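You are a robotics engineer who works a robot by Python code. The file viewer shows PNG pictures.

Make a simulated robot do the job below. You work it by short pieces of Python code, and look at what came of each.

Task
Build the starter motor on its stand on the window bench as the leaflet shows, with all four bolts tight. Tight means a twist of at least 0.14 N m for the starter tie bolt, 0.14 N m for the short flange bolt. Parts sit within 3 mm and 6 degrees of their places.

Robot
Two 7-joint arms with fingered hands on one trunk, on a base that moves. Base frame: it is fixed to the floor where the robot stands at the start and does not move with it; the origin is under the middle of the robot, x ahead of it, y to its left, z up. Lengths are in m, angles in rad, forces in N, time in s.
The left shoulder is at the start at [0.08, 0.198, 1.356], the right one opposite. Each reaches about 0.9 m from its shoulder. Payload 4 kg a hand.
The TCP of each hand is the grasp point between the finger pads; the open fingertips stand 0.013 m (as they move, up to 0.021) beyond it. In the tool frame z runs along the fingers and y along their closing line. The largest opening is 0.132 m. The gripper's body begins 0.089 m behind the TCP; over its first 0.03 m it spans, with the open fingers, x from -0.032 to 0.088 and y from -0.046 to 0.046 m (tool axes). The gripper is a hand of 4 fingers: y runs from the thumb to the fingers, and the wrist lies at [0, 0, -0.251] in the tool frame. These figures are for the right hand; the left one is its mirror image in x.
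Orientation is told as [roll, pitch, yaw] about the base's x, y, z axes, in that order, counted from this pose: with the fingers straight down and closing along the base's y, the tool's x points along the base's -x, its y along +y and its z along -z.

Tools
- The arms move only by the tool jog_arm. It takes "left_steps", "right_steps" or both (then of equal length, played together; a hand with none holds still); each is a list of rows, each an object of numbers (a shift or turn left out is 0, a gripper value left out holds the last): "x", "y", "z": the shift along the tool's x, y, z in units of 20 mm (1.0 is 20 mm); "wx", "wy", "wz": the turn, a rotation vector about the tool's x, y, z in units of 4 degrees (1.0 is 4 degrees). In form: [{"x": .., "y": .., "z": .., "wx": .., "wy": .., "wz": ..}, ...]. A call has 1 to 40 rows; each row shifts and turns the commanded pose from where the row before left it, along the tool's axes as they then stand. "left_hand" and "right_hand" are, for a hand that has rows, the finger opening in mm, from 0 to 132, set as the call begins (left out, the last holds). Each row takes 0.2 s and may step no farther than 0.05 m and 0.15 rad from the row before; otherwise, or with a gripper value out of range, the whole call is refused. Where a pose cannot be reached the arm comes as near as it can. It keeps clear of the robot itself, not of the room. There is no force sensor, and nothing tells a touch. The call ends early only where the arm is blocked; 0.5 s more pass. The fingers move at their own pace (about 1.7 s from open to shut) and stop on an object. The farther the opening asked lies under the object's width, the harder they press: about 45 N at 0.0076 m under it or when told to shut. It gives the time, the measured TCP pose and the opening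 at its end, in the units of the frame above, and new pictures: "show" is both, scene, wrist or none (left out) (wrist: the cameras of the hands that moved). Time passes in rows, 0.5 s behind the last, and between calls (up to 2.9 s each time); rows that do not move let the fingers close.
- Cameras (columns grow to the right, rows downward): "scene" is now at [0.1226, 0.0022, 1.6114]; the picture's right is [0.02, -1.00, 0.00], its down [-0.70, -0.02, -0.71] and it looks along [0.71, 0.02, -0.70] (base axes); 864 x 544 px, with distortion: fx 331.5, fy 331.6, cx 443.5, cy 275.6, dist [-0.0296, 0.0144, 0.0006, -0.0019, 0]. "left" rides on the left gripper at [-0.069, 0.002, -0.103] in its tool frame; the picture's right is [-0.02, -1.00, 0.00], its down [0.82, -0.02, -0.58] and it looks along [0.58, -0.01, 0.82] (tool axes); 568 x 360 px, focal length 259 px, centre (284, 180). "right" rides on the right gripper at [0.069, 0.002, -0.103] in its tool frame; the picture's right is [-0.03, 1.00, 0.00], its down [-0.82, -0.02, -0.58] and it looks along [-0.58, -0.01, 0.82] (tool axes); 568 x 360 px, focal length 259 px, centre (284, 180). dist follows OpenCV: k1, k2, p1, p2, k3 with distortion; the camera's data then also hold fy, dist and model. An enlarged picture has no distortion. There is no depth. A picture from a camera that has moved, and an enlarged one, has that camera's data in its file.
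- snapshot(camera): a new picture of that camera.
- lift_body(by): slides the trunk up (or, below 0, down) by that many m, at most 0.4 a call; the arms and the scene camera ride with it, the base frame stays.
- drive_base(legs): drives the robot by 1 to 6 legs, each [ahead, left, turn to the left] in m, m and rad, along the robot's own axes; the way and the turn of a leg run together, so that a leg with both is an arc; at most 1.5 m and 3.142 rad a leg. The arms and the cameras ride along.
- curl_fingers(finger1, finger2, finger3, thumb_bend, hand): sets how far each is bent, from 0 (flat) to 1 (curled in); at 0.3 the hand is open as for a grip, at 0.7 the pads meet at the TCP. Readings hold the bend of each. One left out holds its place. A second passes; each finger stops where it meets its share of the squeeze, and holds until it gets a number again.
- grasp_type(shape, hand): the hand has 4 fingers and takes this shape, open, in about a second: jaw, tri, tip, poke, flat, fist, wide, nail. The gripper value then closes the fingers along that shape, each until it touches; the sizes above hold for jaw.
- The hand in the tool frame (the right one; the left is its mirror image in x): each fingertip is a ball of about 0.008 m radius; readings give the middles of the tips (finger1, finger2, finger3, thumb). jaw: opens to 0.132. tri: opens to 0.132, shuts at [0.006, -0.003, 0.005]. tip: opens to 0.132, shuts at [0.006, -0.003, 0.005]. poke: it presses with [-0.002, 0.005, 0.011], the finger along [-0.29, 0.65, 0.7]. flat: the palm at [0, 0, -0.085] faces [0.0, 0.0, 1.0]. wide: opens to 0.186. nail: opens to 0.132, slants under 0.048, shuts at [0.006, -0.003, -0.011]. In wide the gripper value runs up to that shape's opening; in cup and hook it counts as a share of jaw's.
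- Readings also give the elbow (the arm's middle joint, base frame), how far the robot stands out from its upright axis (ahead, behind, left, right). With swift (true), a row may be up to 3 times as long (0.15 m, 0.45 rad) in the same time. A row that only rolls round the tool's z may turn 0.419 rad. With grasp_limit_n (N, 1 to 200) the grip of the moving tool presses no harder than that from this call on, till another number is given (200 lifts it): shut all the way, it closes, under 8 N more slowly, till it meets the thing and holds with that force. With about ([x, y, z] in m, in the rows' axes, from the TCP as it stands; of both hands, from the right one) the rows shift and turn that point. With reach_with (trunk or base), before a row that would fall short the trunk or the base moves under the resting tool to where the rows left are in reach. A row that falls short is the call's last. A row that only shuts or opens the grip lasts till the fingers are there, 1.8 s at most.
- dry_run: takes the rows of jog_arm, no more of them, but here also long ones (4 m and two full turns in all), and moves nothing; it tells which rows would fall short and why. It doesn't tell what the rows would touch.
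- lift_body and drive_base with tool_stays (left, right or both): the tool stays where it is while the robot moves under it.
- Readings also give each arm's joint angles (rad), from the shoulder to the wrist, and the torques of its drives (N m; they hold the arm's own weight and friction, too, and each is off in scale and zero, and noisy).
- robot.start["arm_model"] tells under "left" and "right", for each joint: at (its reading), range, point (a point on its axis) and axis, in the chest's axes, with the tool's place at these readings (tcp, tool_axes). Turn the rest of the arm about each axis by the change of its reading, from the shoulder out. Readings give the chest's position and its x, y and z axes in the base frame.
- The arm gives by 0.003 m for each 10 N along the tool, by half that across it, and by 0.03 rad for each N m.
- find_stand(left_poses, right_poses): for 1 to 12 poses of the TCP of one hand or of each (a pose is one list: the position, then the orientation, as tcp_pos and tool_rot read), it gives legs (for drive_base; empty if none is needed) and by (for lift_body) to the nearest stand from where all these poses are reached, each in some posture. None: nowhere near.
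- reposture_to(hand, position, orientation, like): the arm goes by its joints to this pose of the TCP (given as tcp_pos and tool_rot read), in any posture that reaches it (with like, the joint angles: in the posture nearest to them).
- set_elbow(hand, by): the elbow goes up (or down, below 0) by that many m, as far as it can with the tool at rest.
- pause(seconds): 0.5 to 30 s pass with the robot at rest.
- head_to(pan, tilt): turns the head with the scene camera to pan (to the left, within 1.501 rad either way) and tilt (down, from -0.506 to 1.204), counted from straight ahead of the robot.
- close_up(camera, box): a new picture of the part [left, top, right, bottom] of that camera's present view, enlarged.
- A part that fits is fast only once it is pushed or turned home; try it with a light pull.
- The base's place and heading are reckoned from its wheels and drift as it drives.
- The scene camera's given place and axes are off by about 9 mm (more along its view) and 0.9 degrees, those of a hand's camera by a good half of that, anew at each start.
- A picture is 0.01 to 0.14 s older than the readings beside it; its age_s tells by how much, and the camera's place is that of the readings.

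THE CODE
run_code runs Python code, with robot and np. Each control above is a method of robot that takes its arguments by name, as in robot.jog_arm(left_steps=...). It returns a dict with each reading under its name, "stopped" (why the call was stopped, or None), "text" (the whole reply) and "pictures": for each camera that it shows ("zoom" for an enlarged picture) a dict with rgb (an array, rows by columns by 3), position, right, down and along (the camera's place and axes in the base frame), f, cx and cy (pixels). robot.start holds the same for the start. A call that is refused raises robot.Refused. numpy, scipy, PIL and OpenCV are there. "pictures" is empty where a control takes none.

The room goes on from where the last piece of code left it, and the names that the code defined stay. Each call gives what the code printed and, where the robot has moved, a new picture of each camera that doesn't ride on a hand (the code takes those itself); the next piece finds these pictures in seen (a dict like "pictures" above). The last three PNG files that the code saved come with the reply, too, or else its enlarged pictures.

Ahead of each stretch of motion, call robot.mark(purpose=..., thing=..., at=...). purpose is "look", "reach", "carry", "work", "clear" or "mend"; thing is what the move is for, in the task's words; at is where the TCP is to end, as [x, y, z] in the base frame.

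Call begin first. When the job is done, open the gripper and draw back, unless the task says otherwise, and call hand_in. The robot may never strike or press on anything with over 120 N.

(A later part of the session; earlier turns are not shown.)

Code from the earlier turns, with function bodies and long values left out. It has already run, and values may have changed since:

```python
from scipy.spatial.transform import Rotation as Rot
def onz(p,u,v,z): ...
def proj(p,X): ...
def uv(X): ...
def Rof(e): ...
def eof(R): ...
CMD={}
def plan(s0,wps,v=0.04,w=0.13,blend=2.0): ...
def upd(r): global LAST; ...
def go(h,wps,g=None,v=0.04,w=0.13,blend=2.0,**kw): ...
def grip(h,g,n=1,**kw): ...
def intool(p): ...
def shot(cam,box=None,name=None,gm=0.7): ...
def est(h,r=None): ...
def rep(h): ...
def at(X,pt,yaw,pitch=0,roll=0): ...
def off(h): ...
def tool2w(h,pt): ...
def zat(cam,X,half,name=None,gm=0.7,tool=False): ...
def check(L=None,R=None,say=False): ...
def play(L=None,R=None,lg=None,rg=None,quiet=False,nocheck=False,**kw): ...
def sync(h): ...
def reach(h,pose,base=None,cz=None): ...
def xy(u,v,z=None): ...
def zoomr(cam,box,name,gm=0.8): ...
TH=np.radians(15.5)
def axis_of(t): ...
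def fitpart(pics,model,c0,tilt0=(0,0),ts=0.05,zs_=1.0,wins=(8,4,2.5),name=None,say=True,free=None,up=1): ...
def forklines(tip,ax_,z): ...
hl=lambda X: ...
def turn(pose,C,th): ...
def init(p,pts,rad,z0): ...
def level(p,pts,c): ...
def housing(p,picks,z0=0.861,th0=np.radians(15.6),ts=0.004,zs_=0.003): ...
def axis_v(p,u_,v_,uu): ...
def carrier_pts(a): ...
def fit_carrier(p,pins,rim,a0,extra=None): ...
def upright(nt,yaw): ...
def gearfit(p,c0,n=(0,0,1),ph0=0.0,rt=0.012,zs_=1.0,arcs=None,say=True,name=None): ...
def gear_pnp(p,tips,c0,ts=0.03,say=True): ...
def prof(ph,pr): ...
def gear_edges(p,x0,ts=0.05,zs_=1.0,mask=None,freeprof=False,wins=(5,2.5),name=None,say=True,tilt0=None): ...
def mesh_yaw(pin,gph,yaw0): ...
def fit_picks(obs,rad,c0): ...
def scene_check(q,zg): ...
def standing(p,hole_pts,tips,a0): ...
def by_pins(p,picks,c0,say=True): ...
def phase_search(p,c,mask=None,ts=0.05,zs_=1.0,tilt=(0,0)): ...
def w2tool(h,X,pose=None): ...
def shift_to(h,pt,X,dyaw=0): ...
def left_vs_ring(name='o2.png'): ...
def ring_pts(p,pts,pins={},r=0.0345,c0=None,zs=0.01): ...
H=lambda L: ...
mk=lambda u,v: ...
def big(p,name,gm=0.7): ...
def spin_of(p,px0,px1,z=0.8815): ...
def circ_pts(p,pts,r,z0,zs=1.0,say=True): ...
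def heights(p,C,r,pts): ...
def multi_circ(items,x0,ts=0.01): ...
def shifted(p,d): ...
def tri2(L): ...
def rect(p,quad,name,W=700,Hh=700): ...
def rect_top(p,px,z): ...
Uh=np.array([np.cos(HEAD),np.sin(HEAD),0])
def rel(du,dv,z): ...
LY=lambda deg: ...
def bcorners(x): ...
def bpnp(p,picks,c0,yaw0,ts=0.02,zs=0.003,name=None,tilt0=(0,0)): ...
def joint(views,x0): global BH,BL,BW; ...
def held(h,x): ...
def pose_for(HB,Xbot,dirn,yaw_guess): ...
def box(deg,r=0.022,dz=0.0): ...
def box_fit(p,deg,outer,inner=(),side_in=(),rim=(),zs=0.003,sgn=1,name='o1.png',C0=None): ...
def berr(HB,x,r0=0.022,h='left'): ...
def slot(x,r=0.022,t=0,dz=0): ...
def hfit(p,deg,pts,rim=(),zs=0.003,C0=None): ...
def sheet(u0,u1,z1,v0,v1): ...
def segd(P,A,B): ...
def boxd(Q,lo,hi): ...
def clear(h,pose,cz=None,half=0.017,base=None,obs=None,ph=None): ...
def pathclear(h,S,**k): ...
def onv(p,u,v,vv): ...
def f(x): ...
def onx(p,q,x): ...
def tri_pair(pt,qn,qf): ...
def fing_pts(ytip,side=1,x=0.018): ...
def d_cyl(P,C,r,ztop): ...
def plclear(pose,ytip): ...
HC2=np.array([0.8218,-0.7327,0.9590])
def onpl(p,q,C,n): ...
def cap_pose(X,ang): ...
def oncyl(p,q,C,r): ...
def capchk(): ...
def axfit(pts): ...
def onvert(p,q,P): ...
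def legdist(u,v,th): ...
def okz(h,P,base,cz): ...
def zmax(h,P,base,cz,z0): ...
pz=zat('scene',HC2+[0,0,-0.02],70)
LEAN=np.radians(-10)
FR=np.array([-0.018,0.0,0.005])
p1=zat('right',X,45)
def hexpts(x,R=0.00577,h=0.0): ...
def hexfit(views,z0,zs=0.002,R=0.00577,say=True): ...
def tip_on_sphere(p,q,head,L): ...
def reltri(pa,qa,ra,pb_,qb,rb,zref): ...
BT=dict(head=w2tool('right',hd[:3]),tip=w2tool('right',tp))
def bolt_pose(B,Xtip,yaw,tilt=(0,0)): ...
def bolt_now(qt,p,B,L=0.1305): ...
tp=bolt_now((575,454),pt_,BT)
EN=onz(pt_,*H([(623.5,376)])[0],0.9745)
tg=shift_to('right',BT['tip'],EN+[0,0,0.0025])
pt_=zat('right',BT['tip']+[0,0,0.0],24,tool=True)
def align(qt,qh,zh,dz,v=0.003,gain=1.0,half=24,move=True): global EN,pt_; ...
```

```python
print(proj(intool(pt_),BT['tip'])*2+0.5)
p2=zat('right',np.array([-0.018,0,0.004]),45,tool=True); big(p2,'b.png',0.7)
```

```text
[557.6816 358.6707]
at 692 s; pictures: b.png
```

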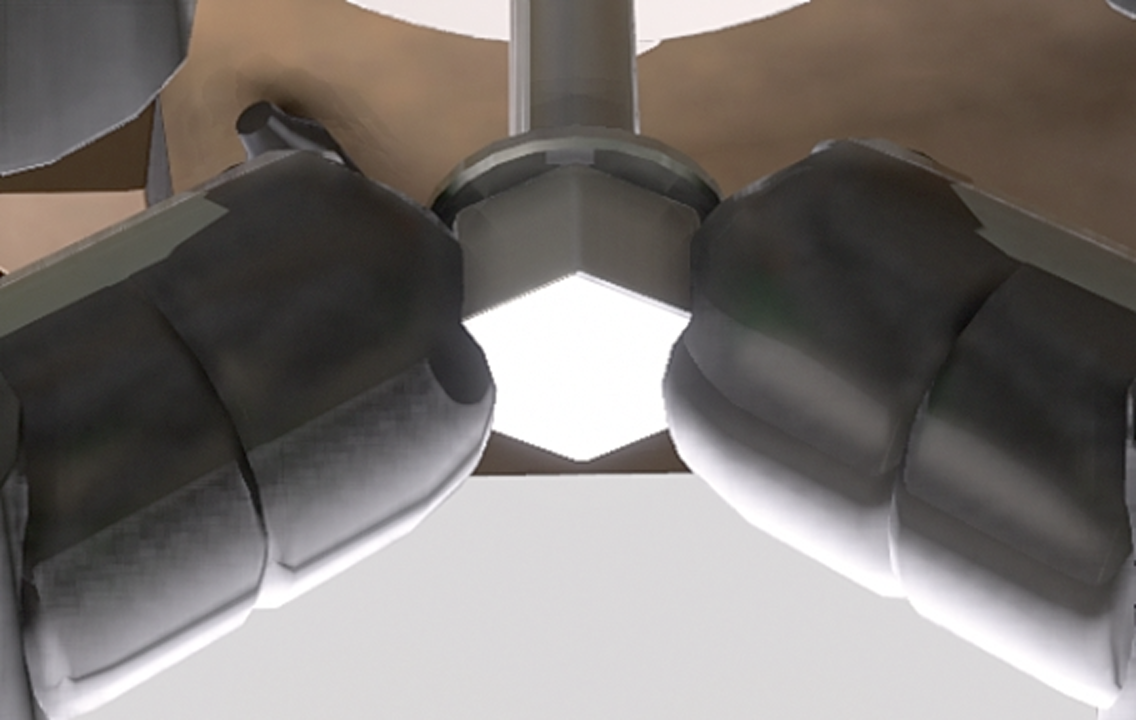

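```python
hdw=tool2w('right',BT['head']); print(np.round(uv((hdw-EN)[:2])*1000,1))
t1=shift_to('right',BT['head'],np.r_[EN[:2],hdw[2]-0.014]); t2=shift_to('right',BT['head'],np.r_[EN[:2],0.8615+0.1305+0.014])
go('right',[(t1,0.005),t2],v=0.016)
hdw=tool2w('right',BT['head']); print(np.round(uv((hdw-EN)[:2])*1000,1),hdw[2])
pt_=zat('right',BT['tip'],30,tool=True); big(pt_,'a.png',0.9)
p=shot('right'); big(p,'b.png',0.9)
```

```text
[-1.1 -0.4]
right t 693.9 pos [ 0.7575 -0.7489  1.0089] rot [ 0.0057 -0.1647  0.2658] err mm [-1.5 -1.3  3.3] mrad [ 2.  0. -5.] grip 0.0063
   q [-0.981, -0.052, 0.929, 1.051, 2.157, 2.307, 1.67] tq [-0.42, 11.29, 12.43, 5.59, 0.0, -0.19, -0.01] elbow [0.6237, -1.0455, 1.1854] chest z 1.4321
[ 1.  -0.5] 1.0071392276057298
at 694 s; pictures: scene, a.png, b.png
```

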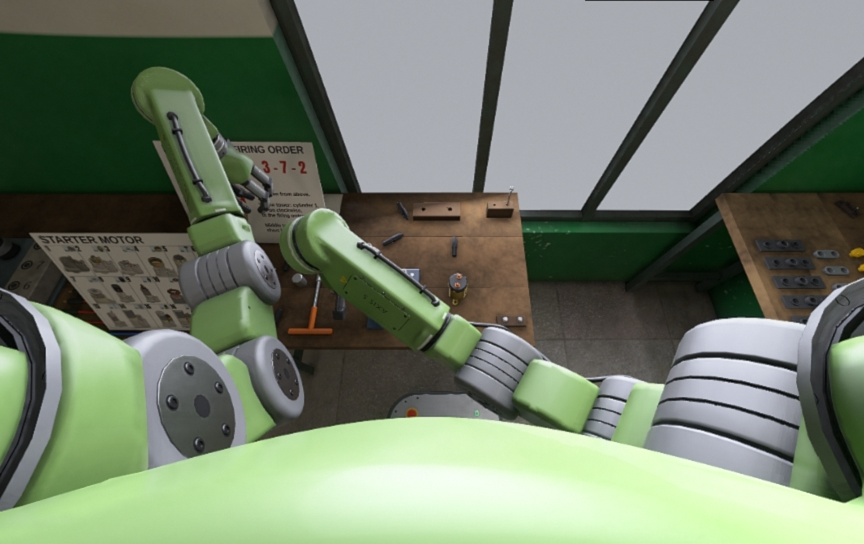

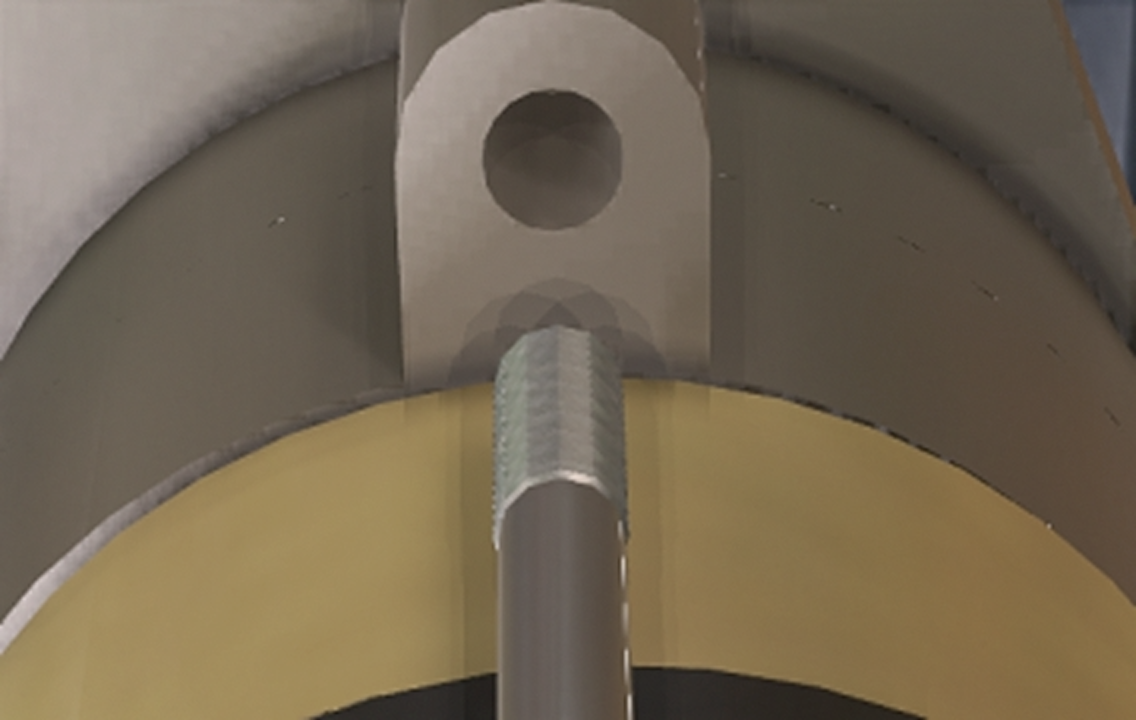

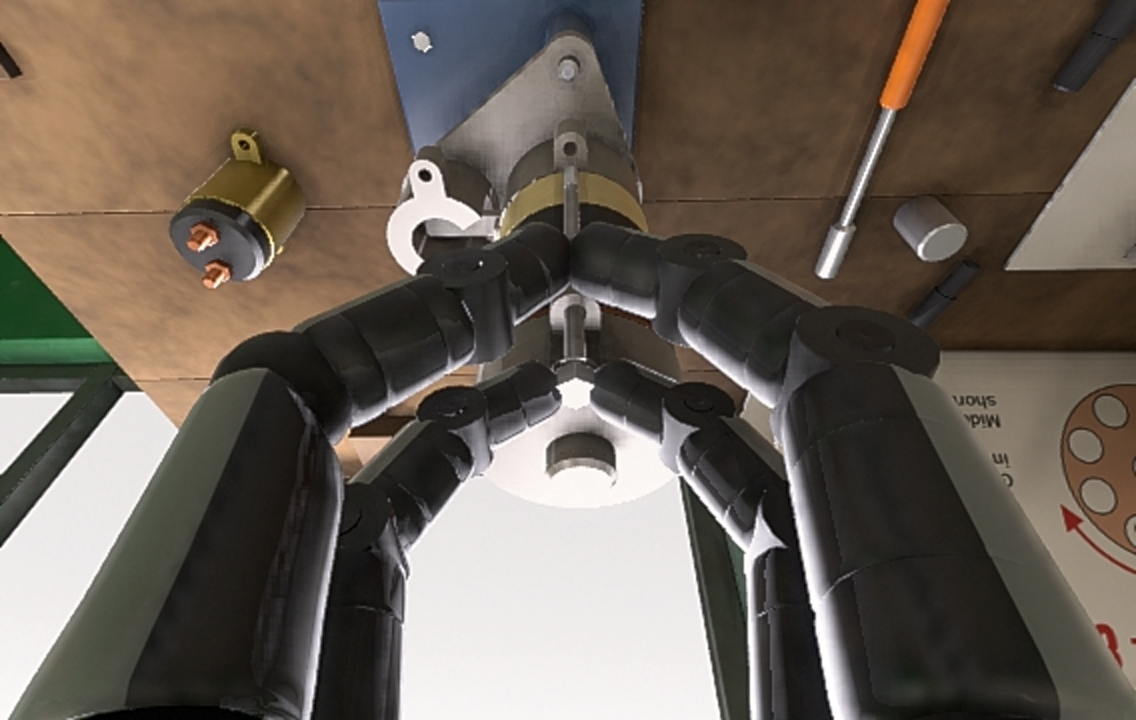

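```python
EC=EN.copy()
align((559,387),(552.5,159),0.8605,0.003,move=False)
EH=EN.copy(); print('lower-upper',np.round(uv((EH-EC)[:2])*1000,1))
pe=zat('right',EC,24); big(pe,'a.png',0.8)
```

```text
tip [ 0.5514 -0.9237] 0.8767 tilt uv deg [-0.8  -0.09]
tip-hole uv mm [3.85 0.05] above 16.2
lower-upper [-1.  -0.4]
at 694 s; pictures: a.png
```

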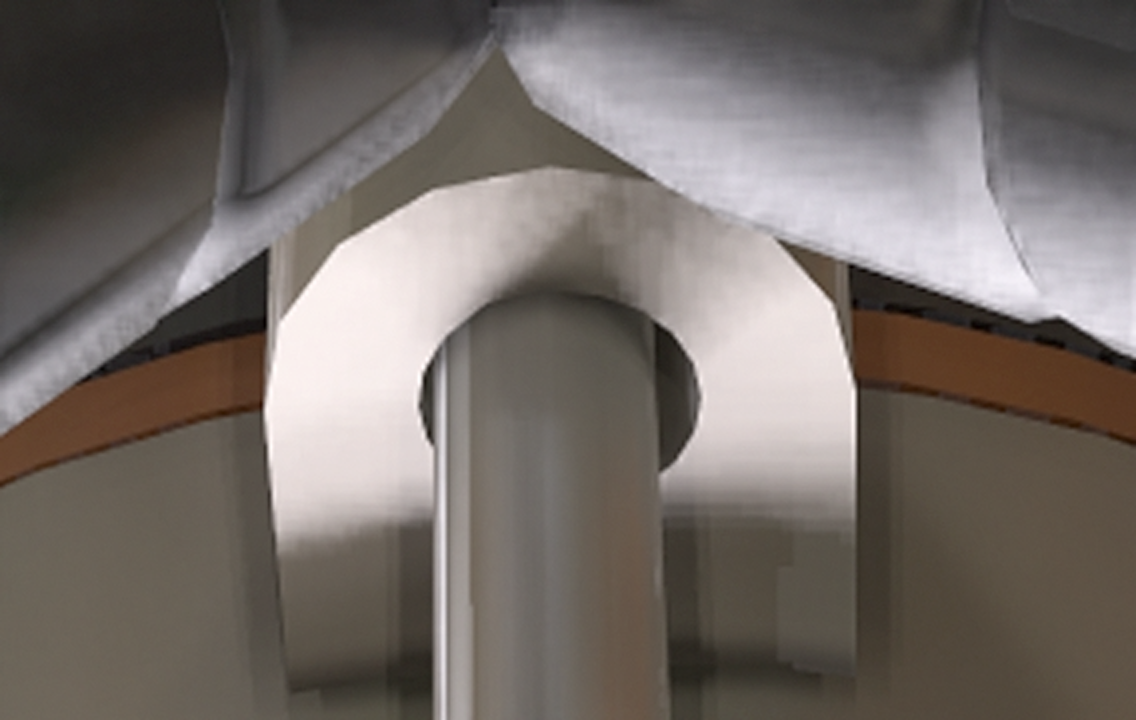

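```python
for z in (0.9745,0.976,0.973):
    E2=onz(pe,*H([(560,399)])[0],z); print(z,np.round(uv(E2[:2]),4),'dia',np.linalg.norm(onz(pe,*H([(419,399)])[0],z)-onz(pe,*H([(701,399)])[0],z)),'width',np.linalg.norm(onz(pe,*H([(265,405)])[0],z)-onz(pe,*H([(857,395)])[0],z)))
for z in (0.8605,0.864,0.857):
    print(z,np.round(uv(onz(pt_,*H([(552.5,159)])[0],z)[:2]),4),'dia',np.linalg.norm(onz(pt_,*H([(483,159)])[0],z)-onz(pt_,*H([(622,159)])[0],z)),'width',np.linalg.norm(onz(pt_,*H([(395,160)])[0],z)-onz(pt_,*H([(711,160)])[0],z)))
print(BT,np.round(uv(tool2w('right',BT['head'])[:2]),4))
```

```text
0.9745 [ 0.5499 -0.9234] dia 0.007175215192383957 width 0.015063786261088006
0.976 [ 0.5486 -0.9234] dia 0.007085989772639011 width 0.01487646468033302
0.973 [ 0.5511 -0.9234] dia 0.007264440612129038 width 0.01525110784184307
0.8605 [ 0.5475 -0.9238] dia 0.006669664858727674 width 0.015164893968076703
0.864 [ 0.5461 -0.9238] dia 0.0065701706883622875 width 0.014938672924592146
0.857 [ 0.549  -0.9238] dia 0.006769159029093034 width 0.015391115011561042
{'head': array([-0.0191,  0.0002,  0.005 ]), 'tip': array([ 0.0005, -0.0003,  0.134 ])} [ 0.5496 -0.9239]
at 694 s; pictures: none, as the robot has not moved
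```

```python
EC=xy(0.5497,-0.9234,0.969); EH=xy(0.547,-0.9238,0.8615); dl=(EC-EH)/np.linalg.norm(EC-EH)
tg=bolt_pose(BT,EH+dl*0.006,TH,dl[:2]); tg[:3]-=off('right')[:3]; tg[3:5]-=off('right')[3:5]; print(np.round((tg-CMD['right'])*1000,1))
go('right',[tg],v=0.004,w=0.015)
print(np.round(uv(tool2w('right',BT['head'])[:2]),4),np.round(uv(tool2w('right',BT['tip'])[:2]),4))
pt_=zat('right',BT['tip'],24,tool=True); big(pt_,'a.png',0.8)
```

```text
[ 0.8  0.8 -8.4 -5.3 39.1  0. ]
right t 695.2 pos [ 0.759  -0.7482  0.9998] rot [ 0.0023 -0.1304  0.2652] err mm [-0.8 -1.4  2.6] mrad [ 4. -5. -5.] grip 0.0063
   q [-0.963, -0.023, 0.901, 1.025, 2.189, 2.302, 1.665] tq [-0.71, 11.42, 12.33, 5.02, 0.0, -0.11, 0.04] elbow [0.6291, -1.0396, 1.1827] chest z 1.4321
[ 0.5511 -0.9237] [ 0.5485 -0.9239]
at 695 s; pictures: scene, a.png
```

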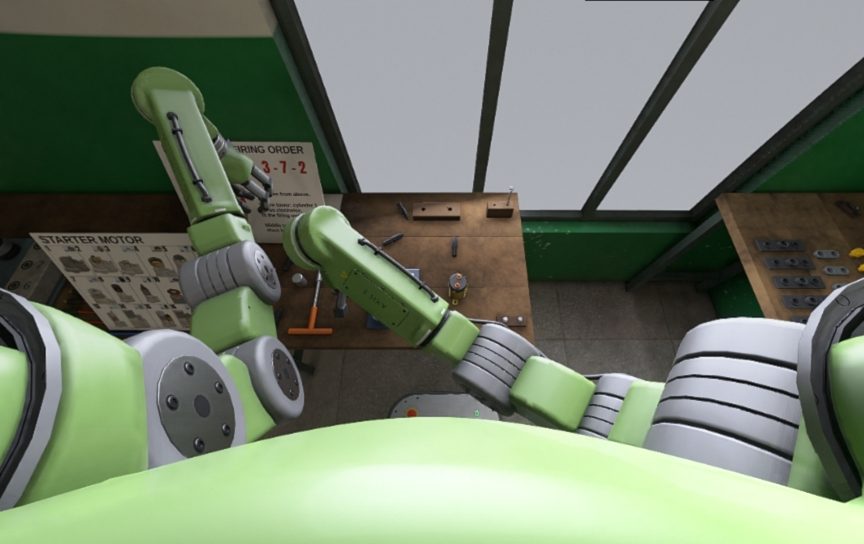

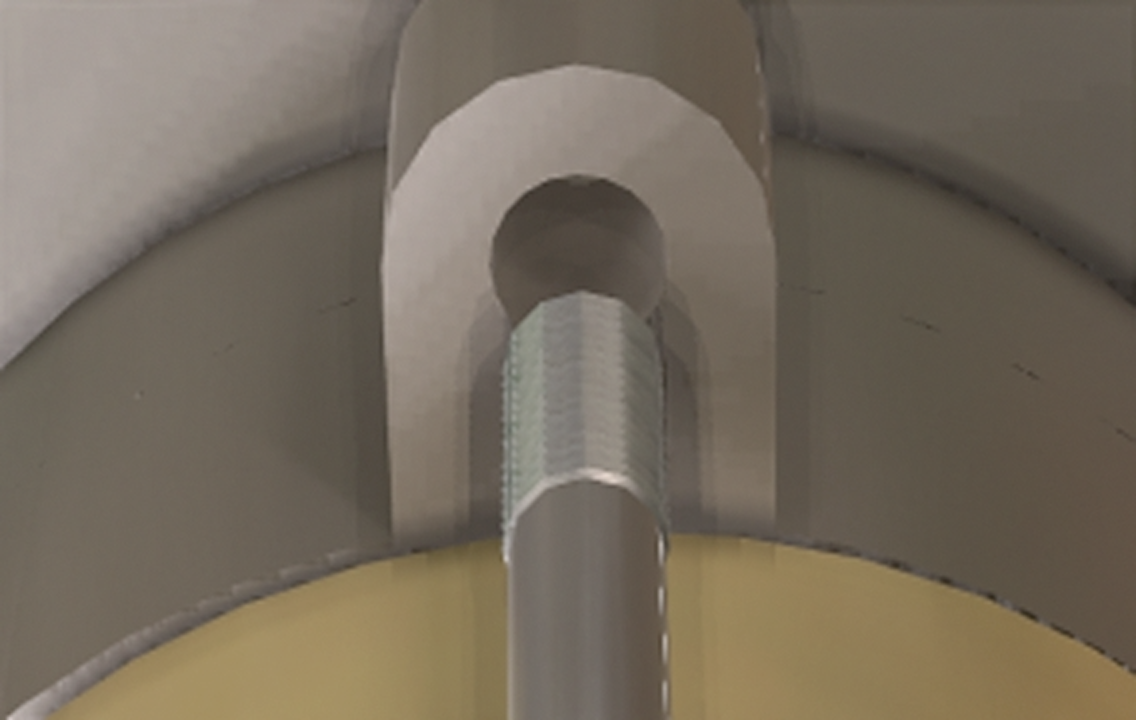

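```python
def swing(qt,qh,zh,dz,piv=0.969,gain=1.0,v=0.002,half=24):
    global pt_
    tp=bolt_now(qt,pt_,BT); E=onz(pt_,*H([qh])[0],zh); d=tp-E; print('tip-hole uv mm',np.round(uv(d[:2])*1000,2),'above',round(d[2]*1000,1))
    head=tool2w('right',BT['head']); a=(head-tp)/np.linalg.norm(head-tp); Pv=tp+a*(piv-tp[2])/a[2]
    arm=piv-tp[2]; want=-d[:2]*gain/arm   # sideways shift of the tip per length
    rv=np.cross([0,0,-1.],np.r_[want,0]); Rw=Rot.from_rotvec(rv).as_matrix()
    c=CMD['right']; e=eof(Rw@Rof(c[3:])); e[2]+=2*np.pi*np.round((c[5]-e[2])/(2*np.pi))
    tg=np.r_[Pv+Rw@(c[:3]-Pv)+[0,0,dz-d[2]],e]; print('cmd',np.round((tg-c)*1000,1))
    go('right',[tg],v=v,w=0.015,blend=1,quiet=True)
    g=tool2w('right',BT['tip'])-E; print('now by pose',np.round(uv(g[:2])*1000,1),round(g[2]*1000,1),'err',np.round(off('right')*1000,1))
    pt_=zat('right',BT['tip'],half,tool=True); big(pt_,'a.png',0.8)
swing((582,369),(578,261),0.8615,0.0015)
```

```text
tip [ 0.5489 -0.9239] 0.8668 tilt uv deg [0.98 0.07]
tip-hole uv mm [1.94 0.07] above 5.3
cmd [ 0.5  0.2 -3.5 -0.7 19.   0.1]
now by pose [-1.8 -0.5] 0.9 err [-2.1 -1.8  2.   0.1 -1.6 -3.9]
at 696 s; pictures: scene, a.png
```

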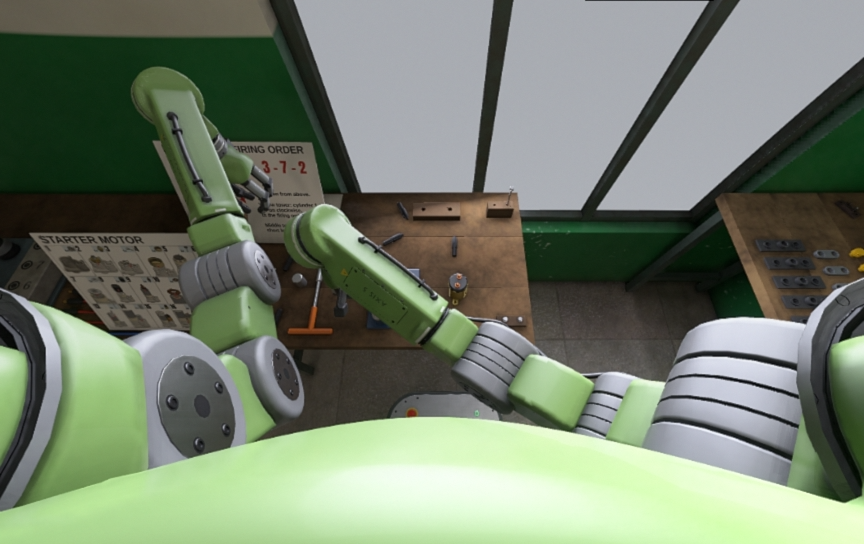

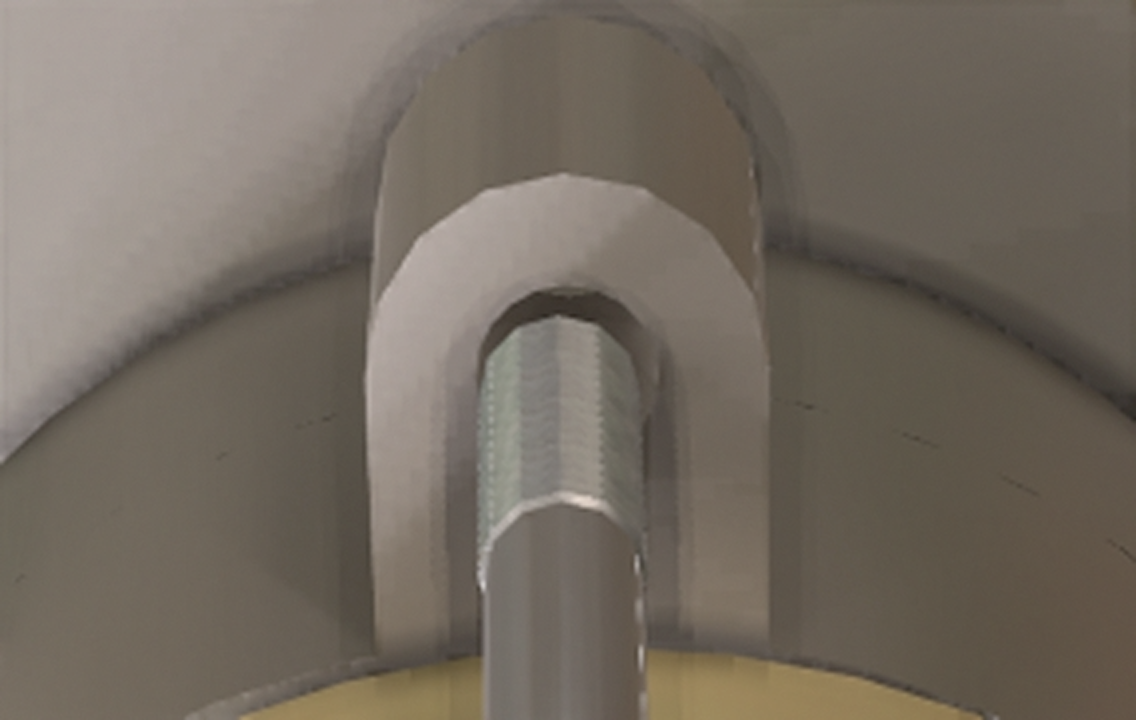

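```python
c=CMD['right'].copy(); c[2]-=0.004
go('right',[c],v=0.0015,blend=1)
pt_=zat('right',BT['tip'],24,tool=True); big(pt_,'a.png',0.8)
p2=zat('right',np.array([-0.018,0,0.004]),45,tool=True); big(p2,'b.png',0.7)
```

```text
right t 697.3 pos [ 0.7589 -0.7487  0.9921] rot [-0.0021 -0.1099  0.2675] err mm [-1.4 -2.1  2.4] mrad [-0. -3. -3.] grip 0.0063
   q [-0.955, -0.009, 0.878, 1.014, 2.211, 2.292, 1.669] tq [-0.79, 10.95, 12.38, 5.51, 0.02, -0.07, 0.0] elbow [0.6279, -1.0396, 1.1835] chest z 1.4321
at 697 s; pictures: scene, a.png, b.png
```

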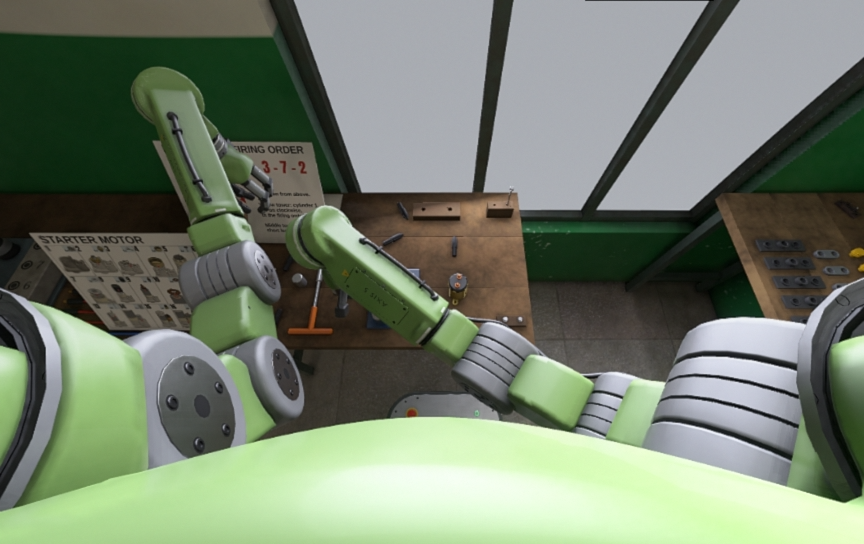

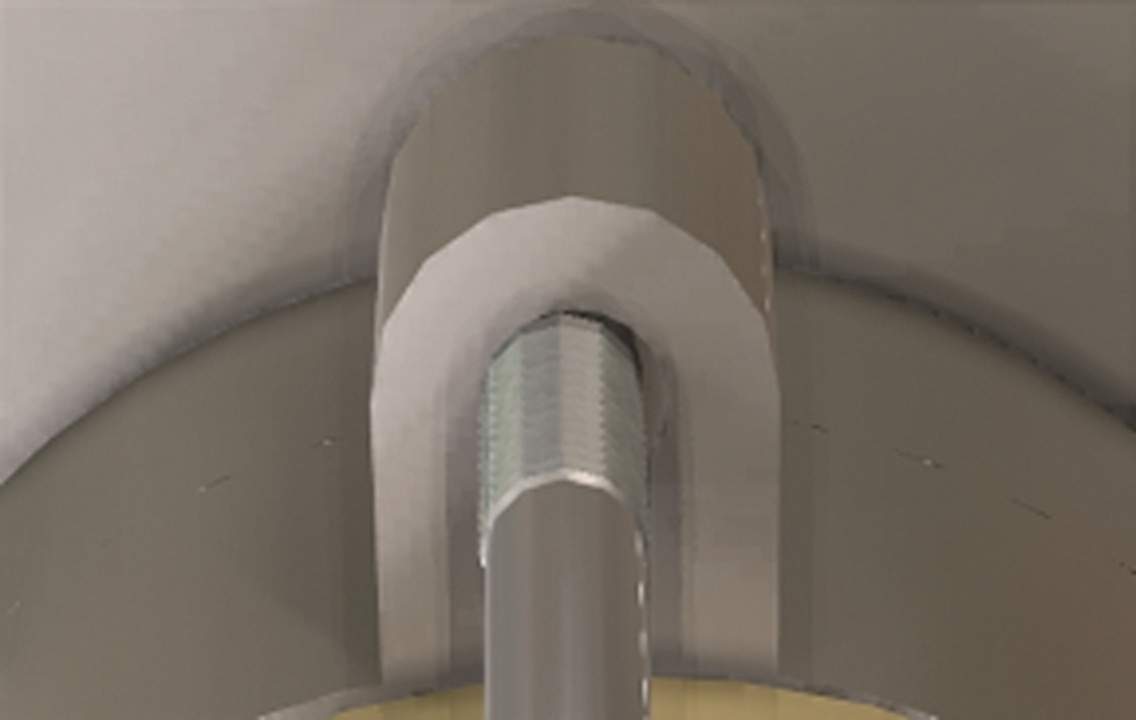

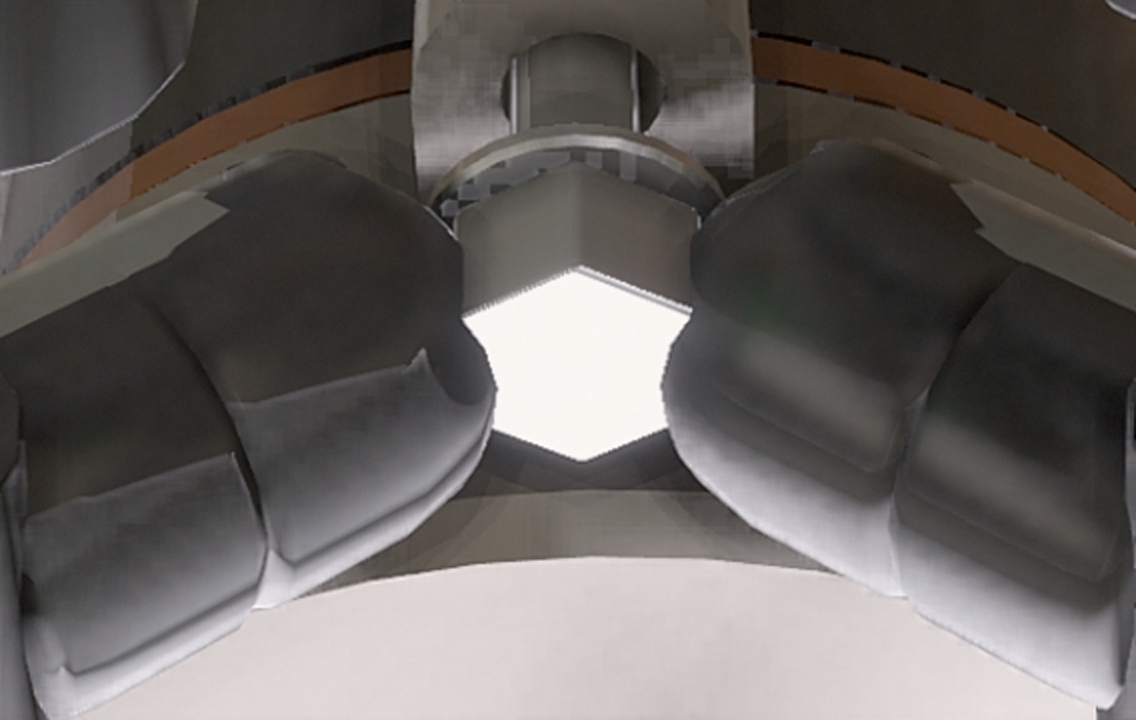

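```python
c=CMD['right'].copy(); c[2]-=0.003
go('right',[c],v=0.0015,blend=1)
pt_=zat('right',BT['tip'],24,tool=True); big(pt_,'a.png',0.8)
p2=zat('right',np.array([-0.018,0,0.004]),45,tool=True); big(p2,'b.png',0.7)
```

```text
right t 698.2 pos [ 0.7593 -0.7477  0.9898] rot [-0.0017 -0.1105  0.2678] err mm [-1.  -1.1  3.1] mrad [ 0. -4. -3.] grip 0.0063
   q [-0.955, -0.003, 0.867, 1.014, 2.218, 2.281, 1.676] tq [-0.93, 11.98, 12.17, 5.53, 0.01, -0.11, 0.13] elbow [0.6322, -1.0422, 1.1823] chest z 1.4321
at 698 s; pictures: scene, a.png, b.png
```

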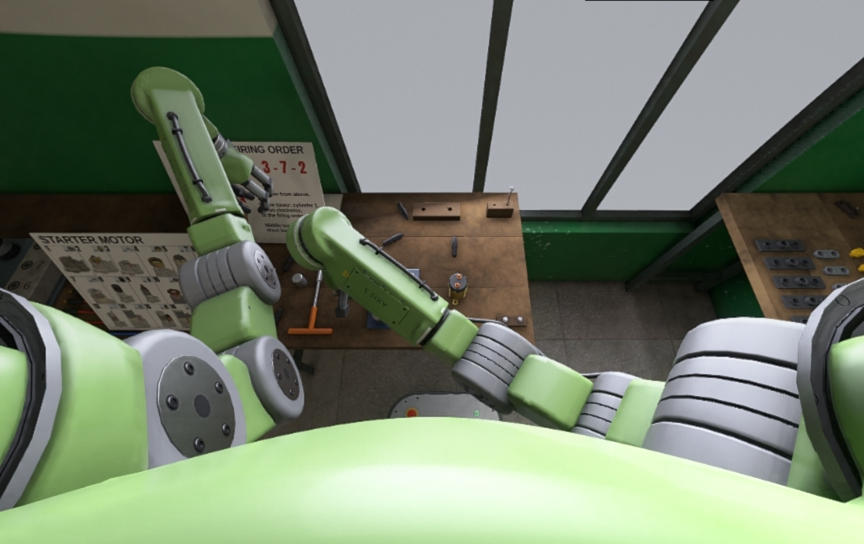

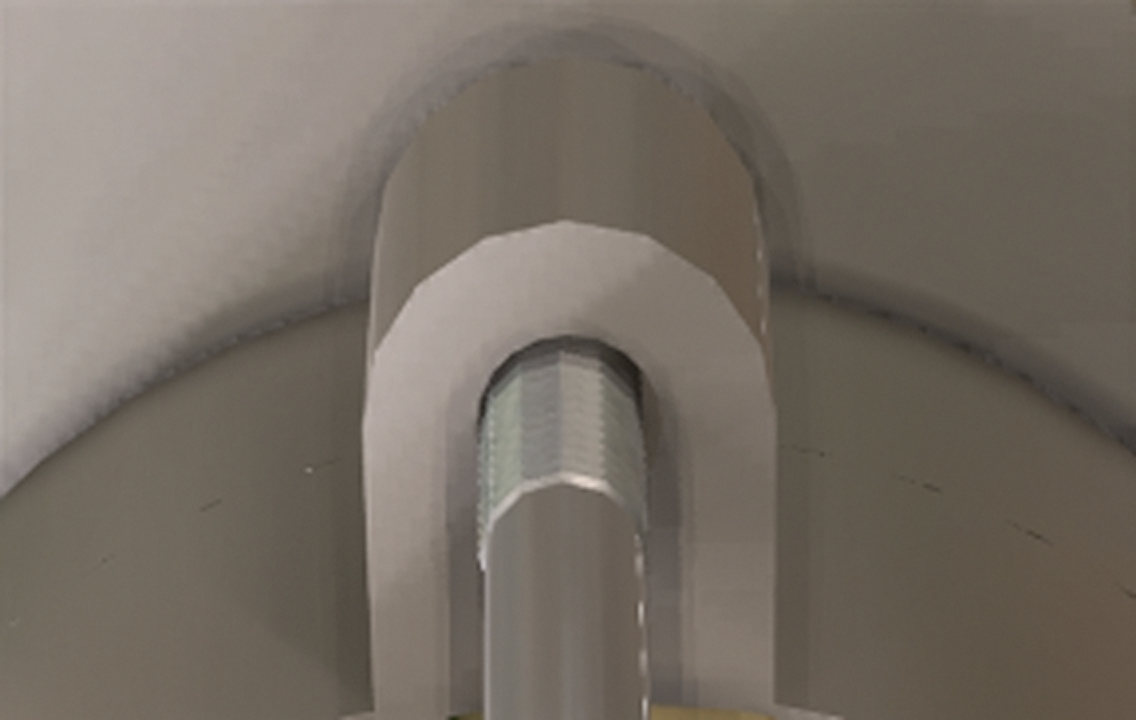

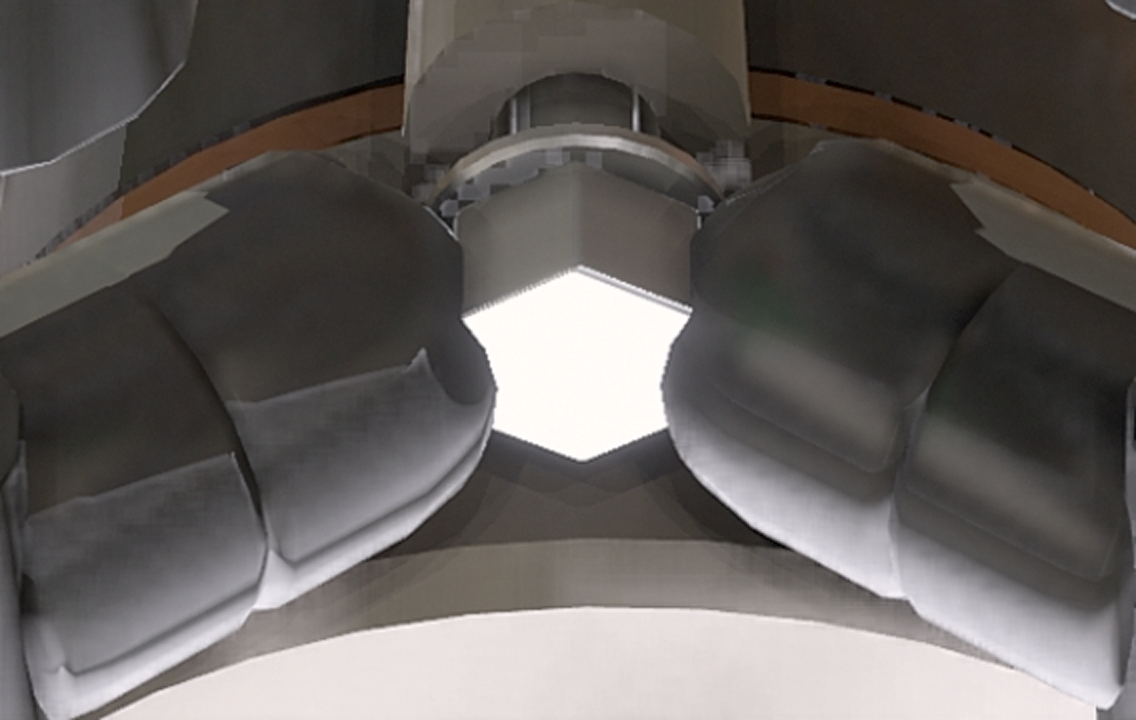

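```python
robot.mark(purpose='clear',thing='starter tie bolt',at=[float(x) for x in est('right')[:3]+[0,0,0.03]])
grip('right',20,n=2)
pt_=zat('right',BT['tip'],24,tool=True); big(pt_,'a.png',0.8)
p2=zat('right',np.array([-0.018,0,0.008]),45,tool=True); big(p2,'b.png',0.7)
```

```text
right t 699.1 pos [ 0.7591 -0.7484  0.9891] rot [-0.0024 -0.1099  0.2674] err mm [-1.2 -1.7  2.5] mrad [-0. -3. -3.] grip 0.0201
   q [-0.955, -0.005, 0.867, 1.014, 2.218, 2.281, 1.677] tq [-0.57, 11.19, 12.04, 5.3, -0.06, -0.01, 0.01] elbow [0.6322, -1.0422, 1.1823] chest z 1.4321
at 699 s; pictures: scene, a.png, b.png
```

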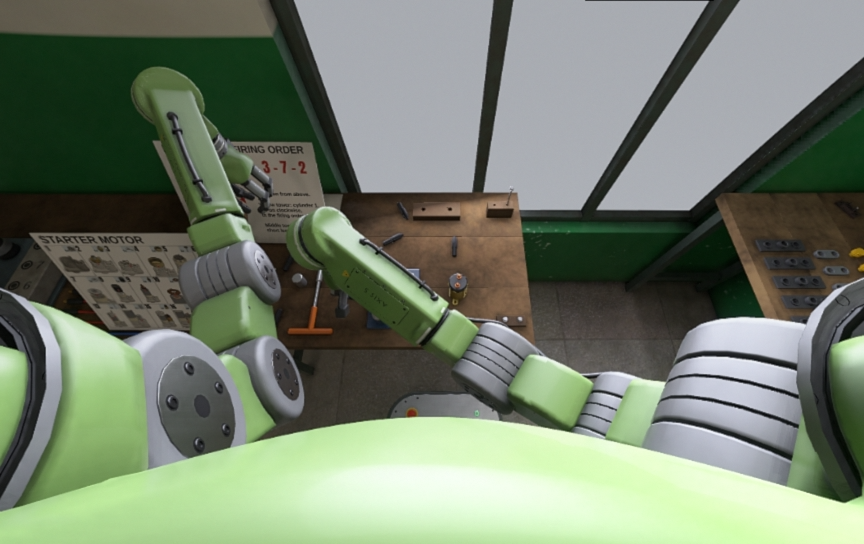

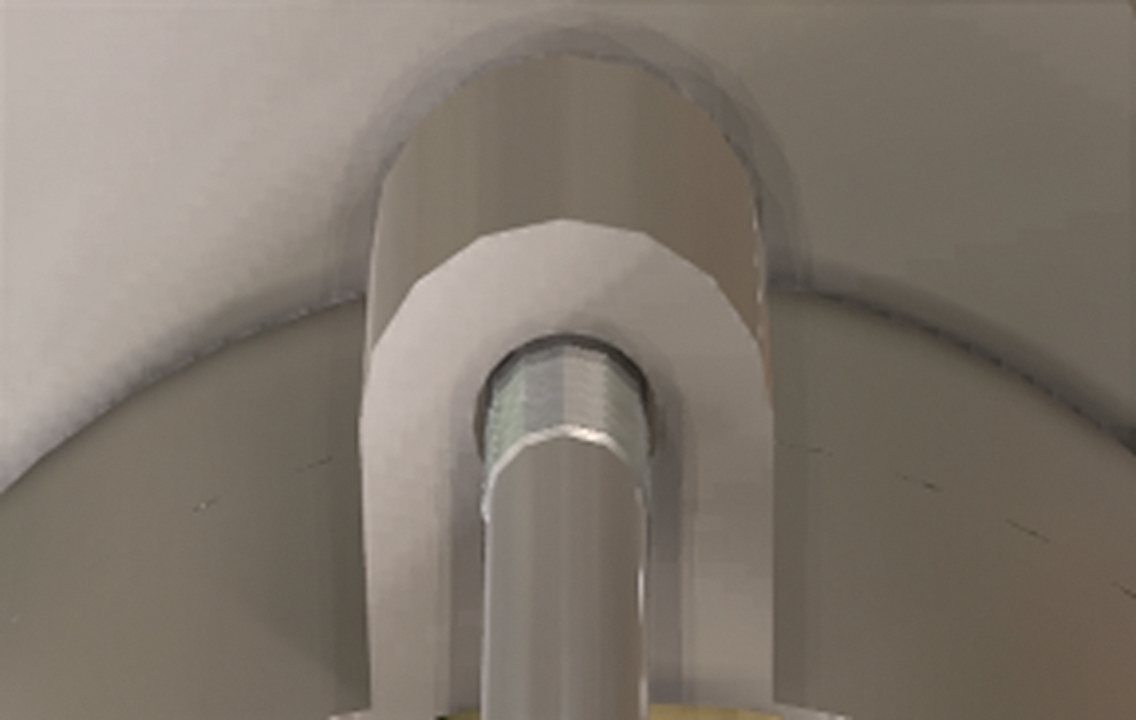

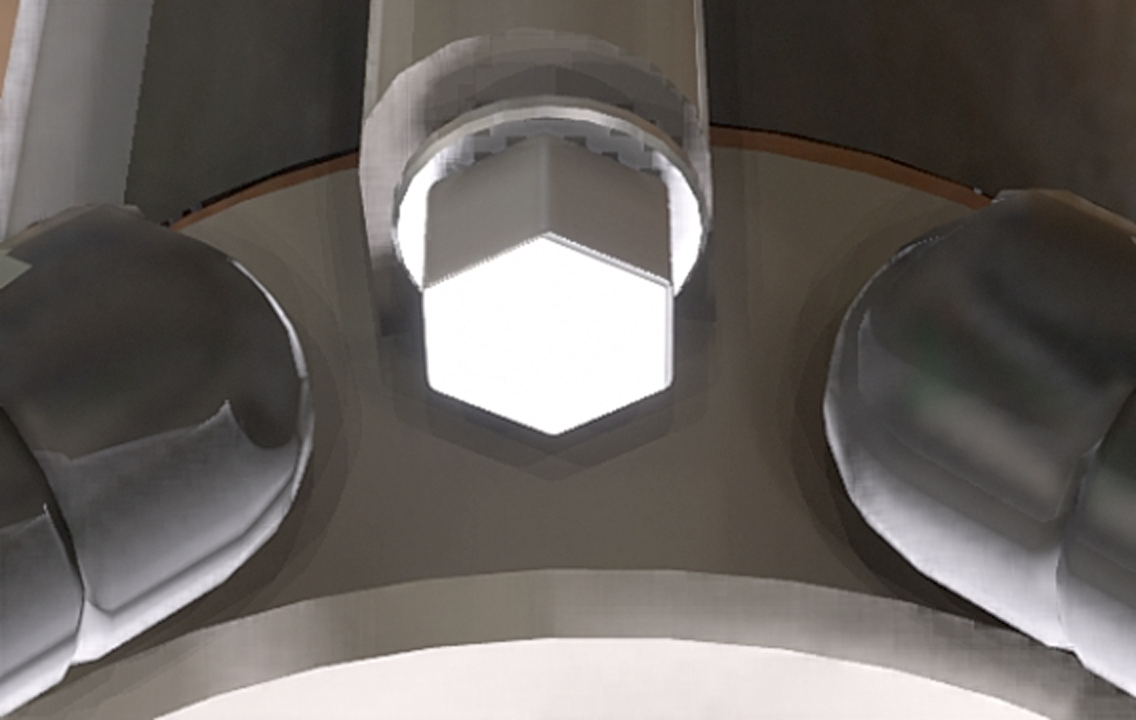

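```python
h1=hexfit([(p2,[(548,232),(423,289),(429,387),(553,437),(671,383),(673,286)])],0.984,zs=0.003)
for nm,q,r in (('flange bottom edge',(550,96),0.0065),('flange top edge',(550,110),0.0065),('ear front',(537,30),0.0075)):
    print(nm,oncyl(p2,H([q])[0],h1[:3],r)[2]-h1[2])
X2=np.r_[xy(0.8835,-1.2975),0.8915]
c=CMD['right'].copy(); up=c.copy(); up[2]+=0.035; up[:2]-=0.004*Uh[:2]
hv=at(X2+[0,0,0.02],FR,TH+np.radians(30),LEAN); hi=hv.copy(); hi[2]+=0.03; hi[:2]-=0.02*Uh[:2]
w1=np.r_[xy(0.58,-1.04,1.02),0,LEAN,TH+np.radians(8)]
S=plan(c,[(up,0.015),w1,hi,(hv,0.015)]); print([reach('right',s)[2] for s in S]); print(check(R=S))
```

```text
hex [ 0.7763 -0.7445  0.9828] [ 0.5491 -0.9249] corner dir 59.6 res 0.15
flange bottom edge -0.007626937697142955
flange top edge -0.006721963104573403
ear front -0.010778940202183729
[(-8, 20), (-7, 21), (-4, 23), (0, 24), (3, 26), (4, 27), (4, 28), (3, 27), (0, 25), (-2, 23), (-6, 21), (-10, 18), (-11, 14), (-12, 10), (-13, 5), (-16, 0), (-20, -7), (-24, -13), (-30, -19), (-26, -23)]
True
at 699 s; pictures: scene
```

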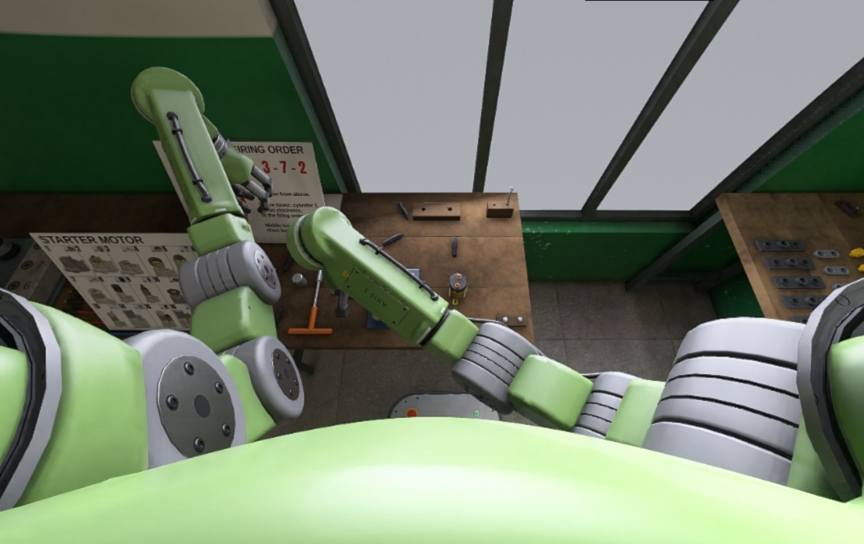

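```python
G=at(X2+[0,0,-0.003],FR,TH+np.radians(30),LEAN); print(reach('right',G),check(R=np.r_[S,[G]]))
LEAN2=np.radians(-12)
G=at(X2+[0,0,-0.003],FR,TH+np.radians(30),LEAN2); print(reach('right',G))
hv=at(X2+[0,0,0.018],FR,TH+np.radians(30),LEAN2); hi=hv.copy(); hi[2]+=0.03; hi[:2]-=0.02*Uh[:2]
S=plan(c,[(up,0.015),w1,hi,(hv,0.015)]); assert check(R=np.r_[S,[G]])
robot.mark(purpose='reach',thing='starter tie bolt',at=[float(x) for x in G[:3]])
play(R=S); sync('left')
p1=zat('right',X2,45); big(p1,'b.png',0.9)
pz=zat('scene',HC2+[0,0,-0.02],70); big(pz,'a.png',0.9)
```

```text
right hand would fall short: row 21 (row 21: joint 5 at its end (1 is at the shoulder); short by 0.012 m and 0.0 rad; the last pose is in reach with the trunk moved by -0.05 m; with reach_with the robot looks for a place from which the rows are in reach)
right fingertips at the last pose, as now bent (base frame): [[1.161, -1.028, 0.884], [1.185, -1.002, 0.891], [1.211, -1.028, 0.891], [1.186, -1.053, 0.884]]
(-4, np.float64(0.587), None) False
(-4, np.float64(0.58), None)
right hand would fall short: row 21 (row 21: joint 5 at its end (1 is at the shoulder); short by 0.011 m and 0.0 rad; another posture of the arm reaches the last pose; with reach_with the robot looks for a place from which the rows are in reach)
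right fingertips at the last pose, as now bent (base frame): [[1.161, -1.028, 0.883], [1.185, -1.003, 0.891], [1.211, -1.028, 0.891], [1.186, -1.053, 0.883]]
Traceback (most recent call last):
  File "code368", line 5, in <module>
    S=plan(c,[(up,0.015),w1,hi,(hv,0.015)]); assert check(R=np.r_[S,[G]])
                                                    ~~~~~^^^^^^^^^^^^^^^^
AssertionError
at 699 s; pictures: scene
```

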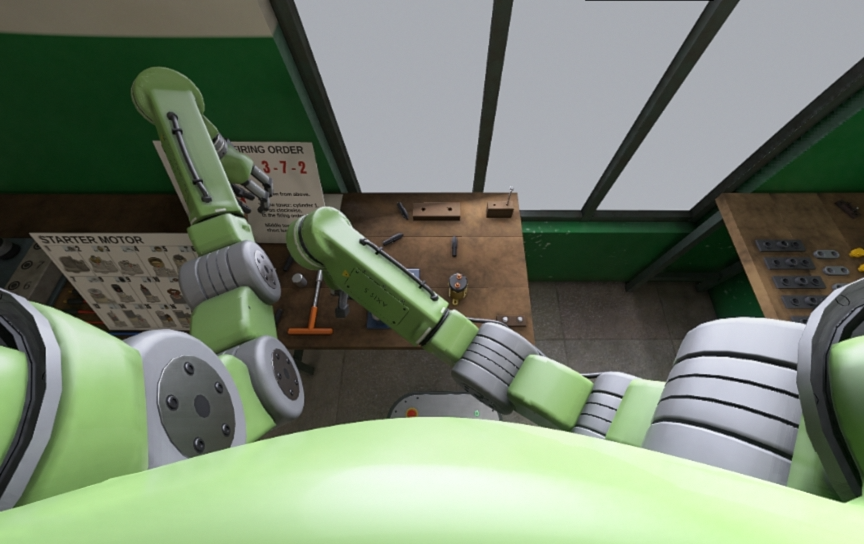

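```python
G=at(X2+[0,0,-0.003],FR,TH+np.radians(-30),LEAN); print(reach('right',G,cz=1.392))
hv=at(X2+[0,0,0.02+0.04],FR,TH+np.radians(-30),LEAN)
w1=np.r_[xy(0.58,-1.04,1.02),0,LEAN,TH+np.radians(-8)]
S=plan(c,[(up,0.015),w1,hv]); assert check(R=S)
robot.mark(purpose='reach',thing='starter tie bolt',at=[float(x) for x in G[:3]])
play(R=S)
upd(robot.lift_body(by=-0.04)); sync('left'); sync('right'); rep('right')
p1=zat('right',X2,45); big(p1,'b.png',0.9)
pz=zat('scene',HC2+[0,0,-0.02],70); big(pz,'a.png',0.9)
```

```text
(2, np.float64(0.587), (-32, -15))
right t 703.7 pos [ 1.1791 -1.0104  0.9571] rot [ 0.0011 -0.1769 -0.2511] err mm [-1.  -0.8  3.8] mrad [ 1. -2.  2.] grip 0.0202
   q [-0.044, 0.775, 0.246, 0.501, 2.555, 1.639, 1.658] tq [-1.03, 18.37, 13.09, 5.63, -0.11, -0.1, -0.05] elbow [0.8467, -1.0962, 1.2552] chest z 1.4342
right t 704.8 pos [ 1.1788 -1.0119  0.9195] rot [ 0.0002 -0.1752 -0.2515] err mm [0. 0. 0.] mrad [0. 0. 0.] grip 0.0202
   q [-0.044, 0.773, 0.248, 0.508, 2.55, 1.651, 1.653] tq [-0.47, 18.69, 12.66, 5.44, -0.06, -0.19, 0.06] elbow [0.8442, -1.0966, 1.218] chest z 1.3943
at 705 s; pictures: scene, b.png, a.png
```

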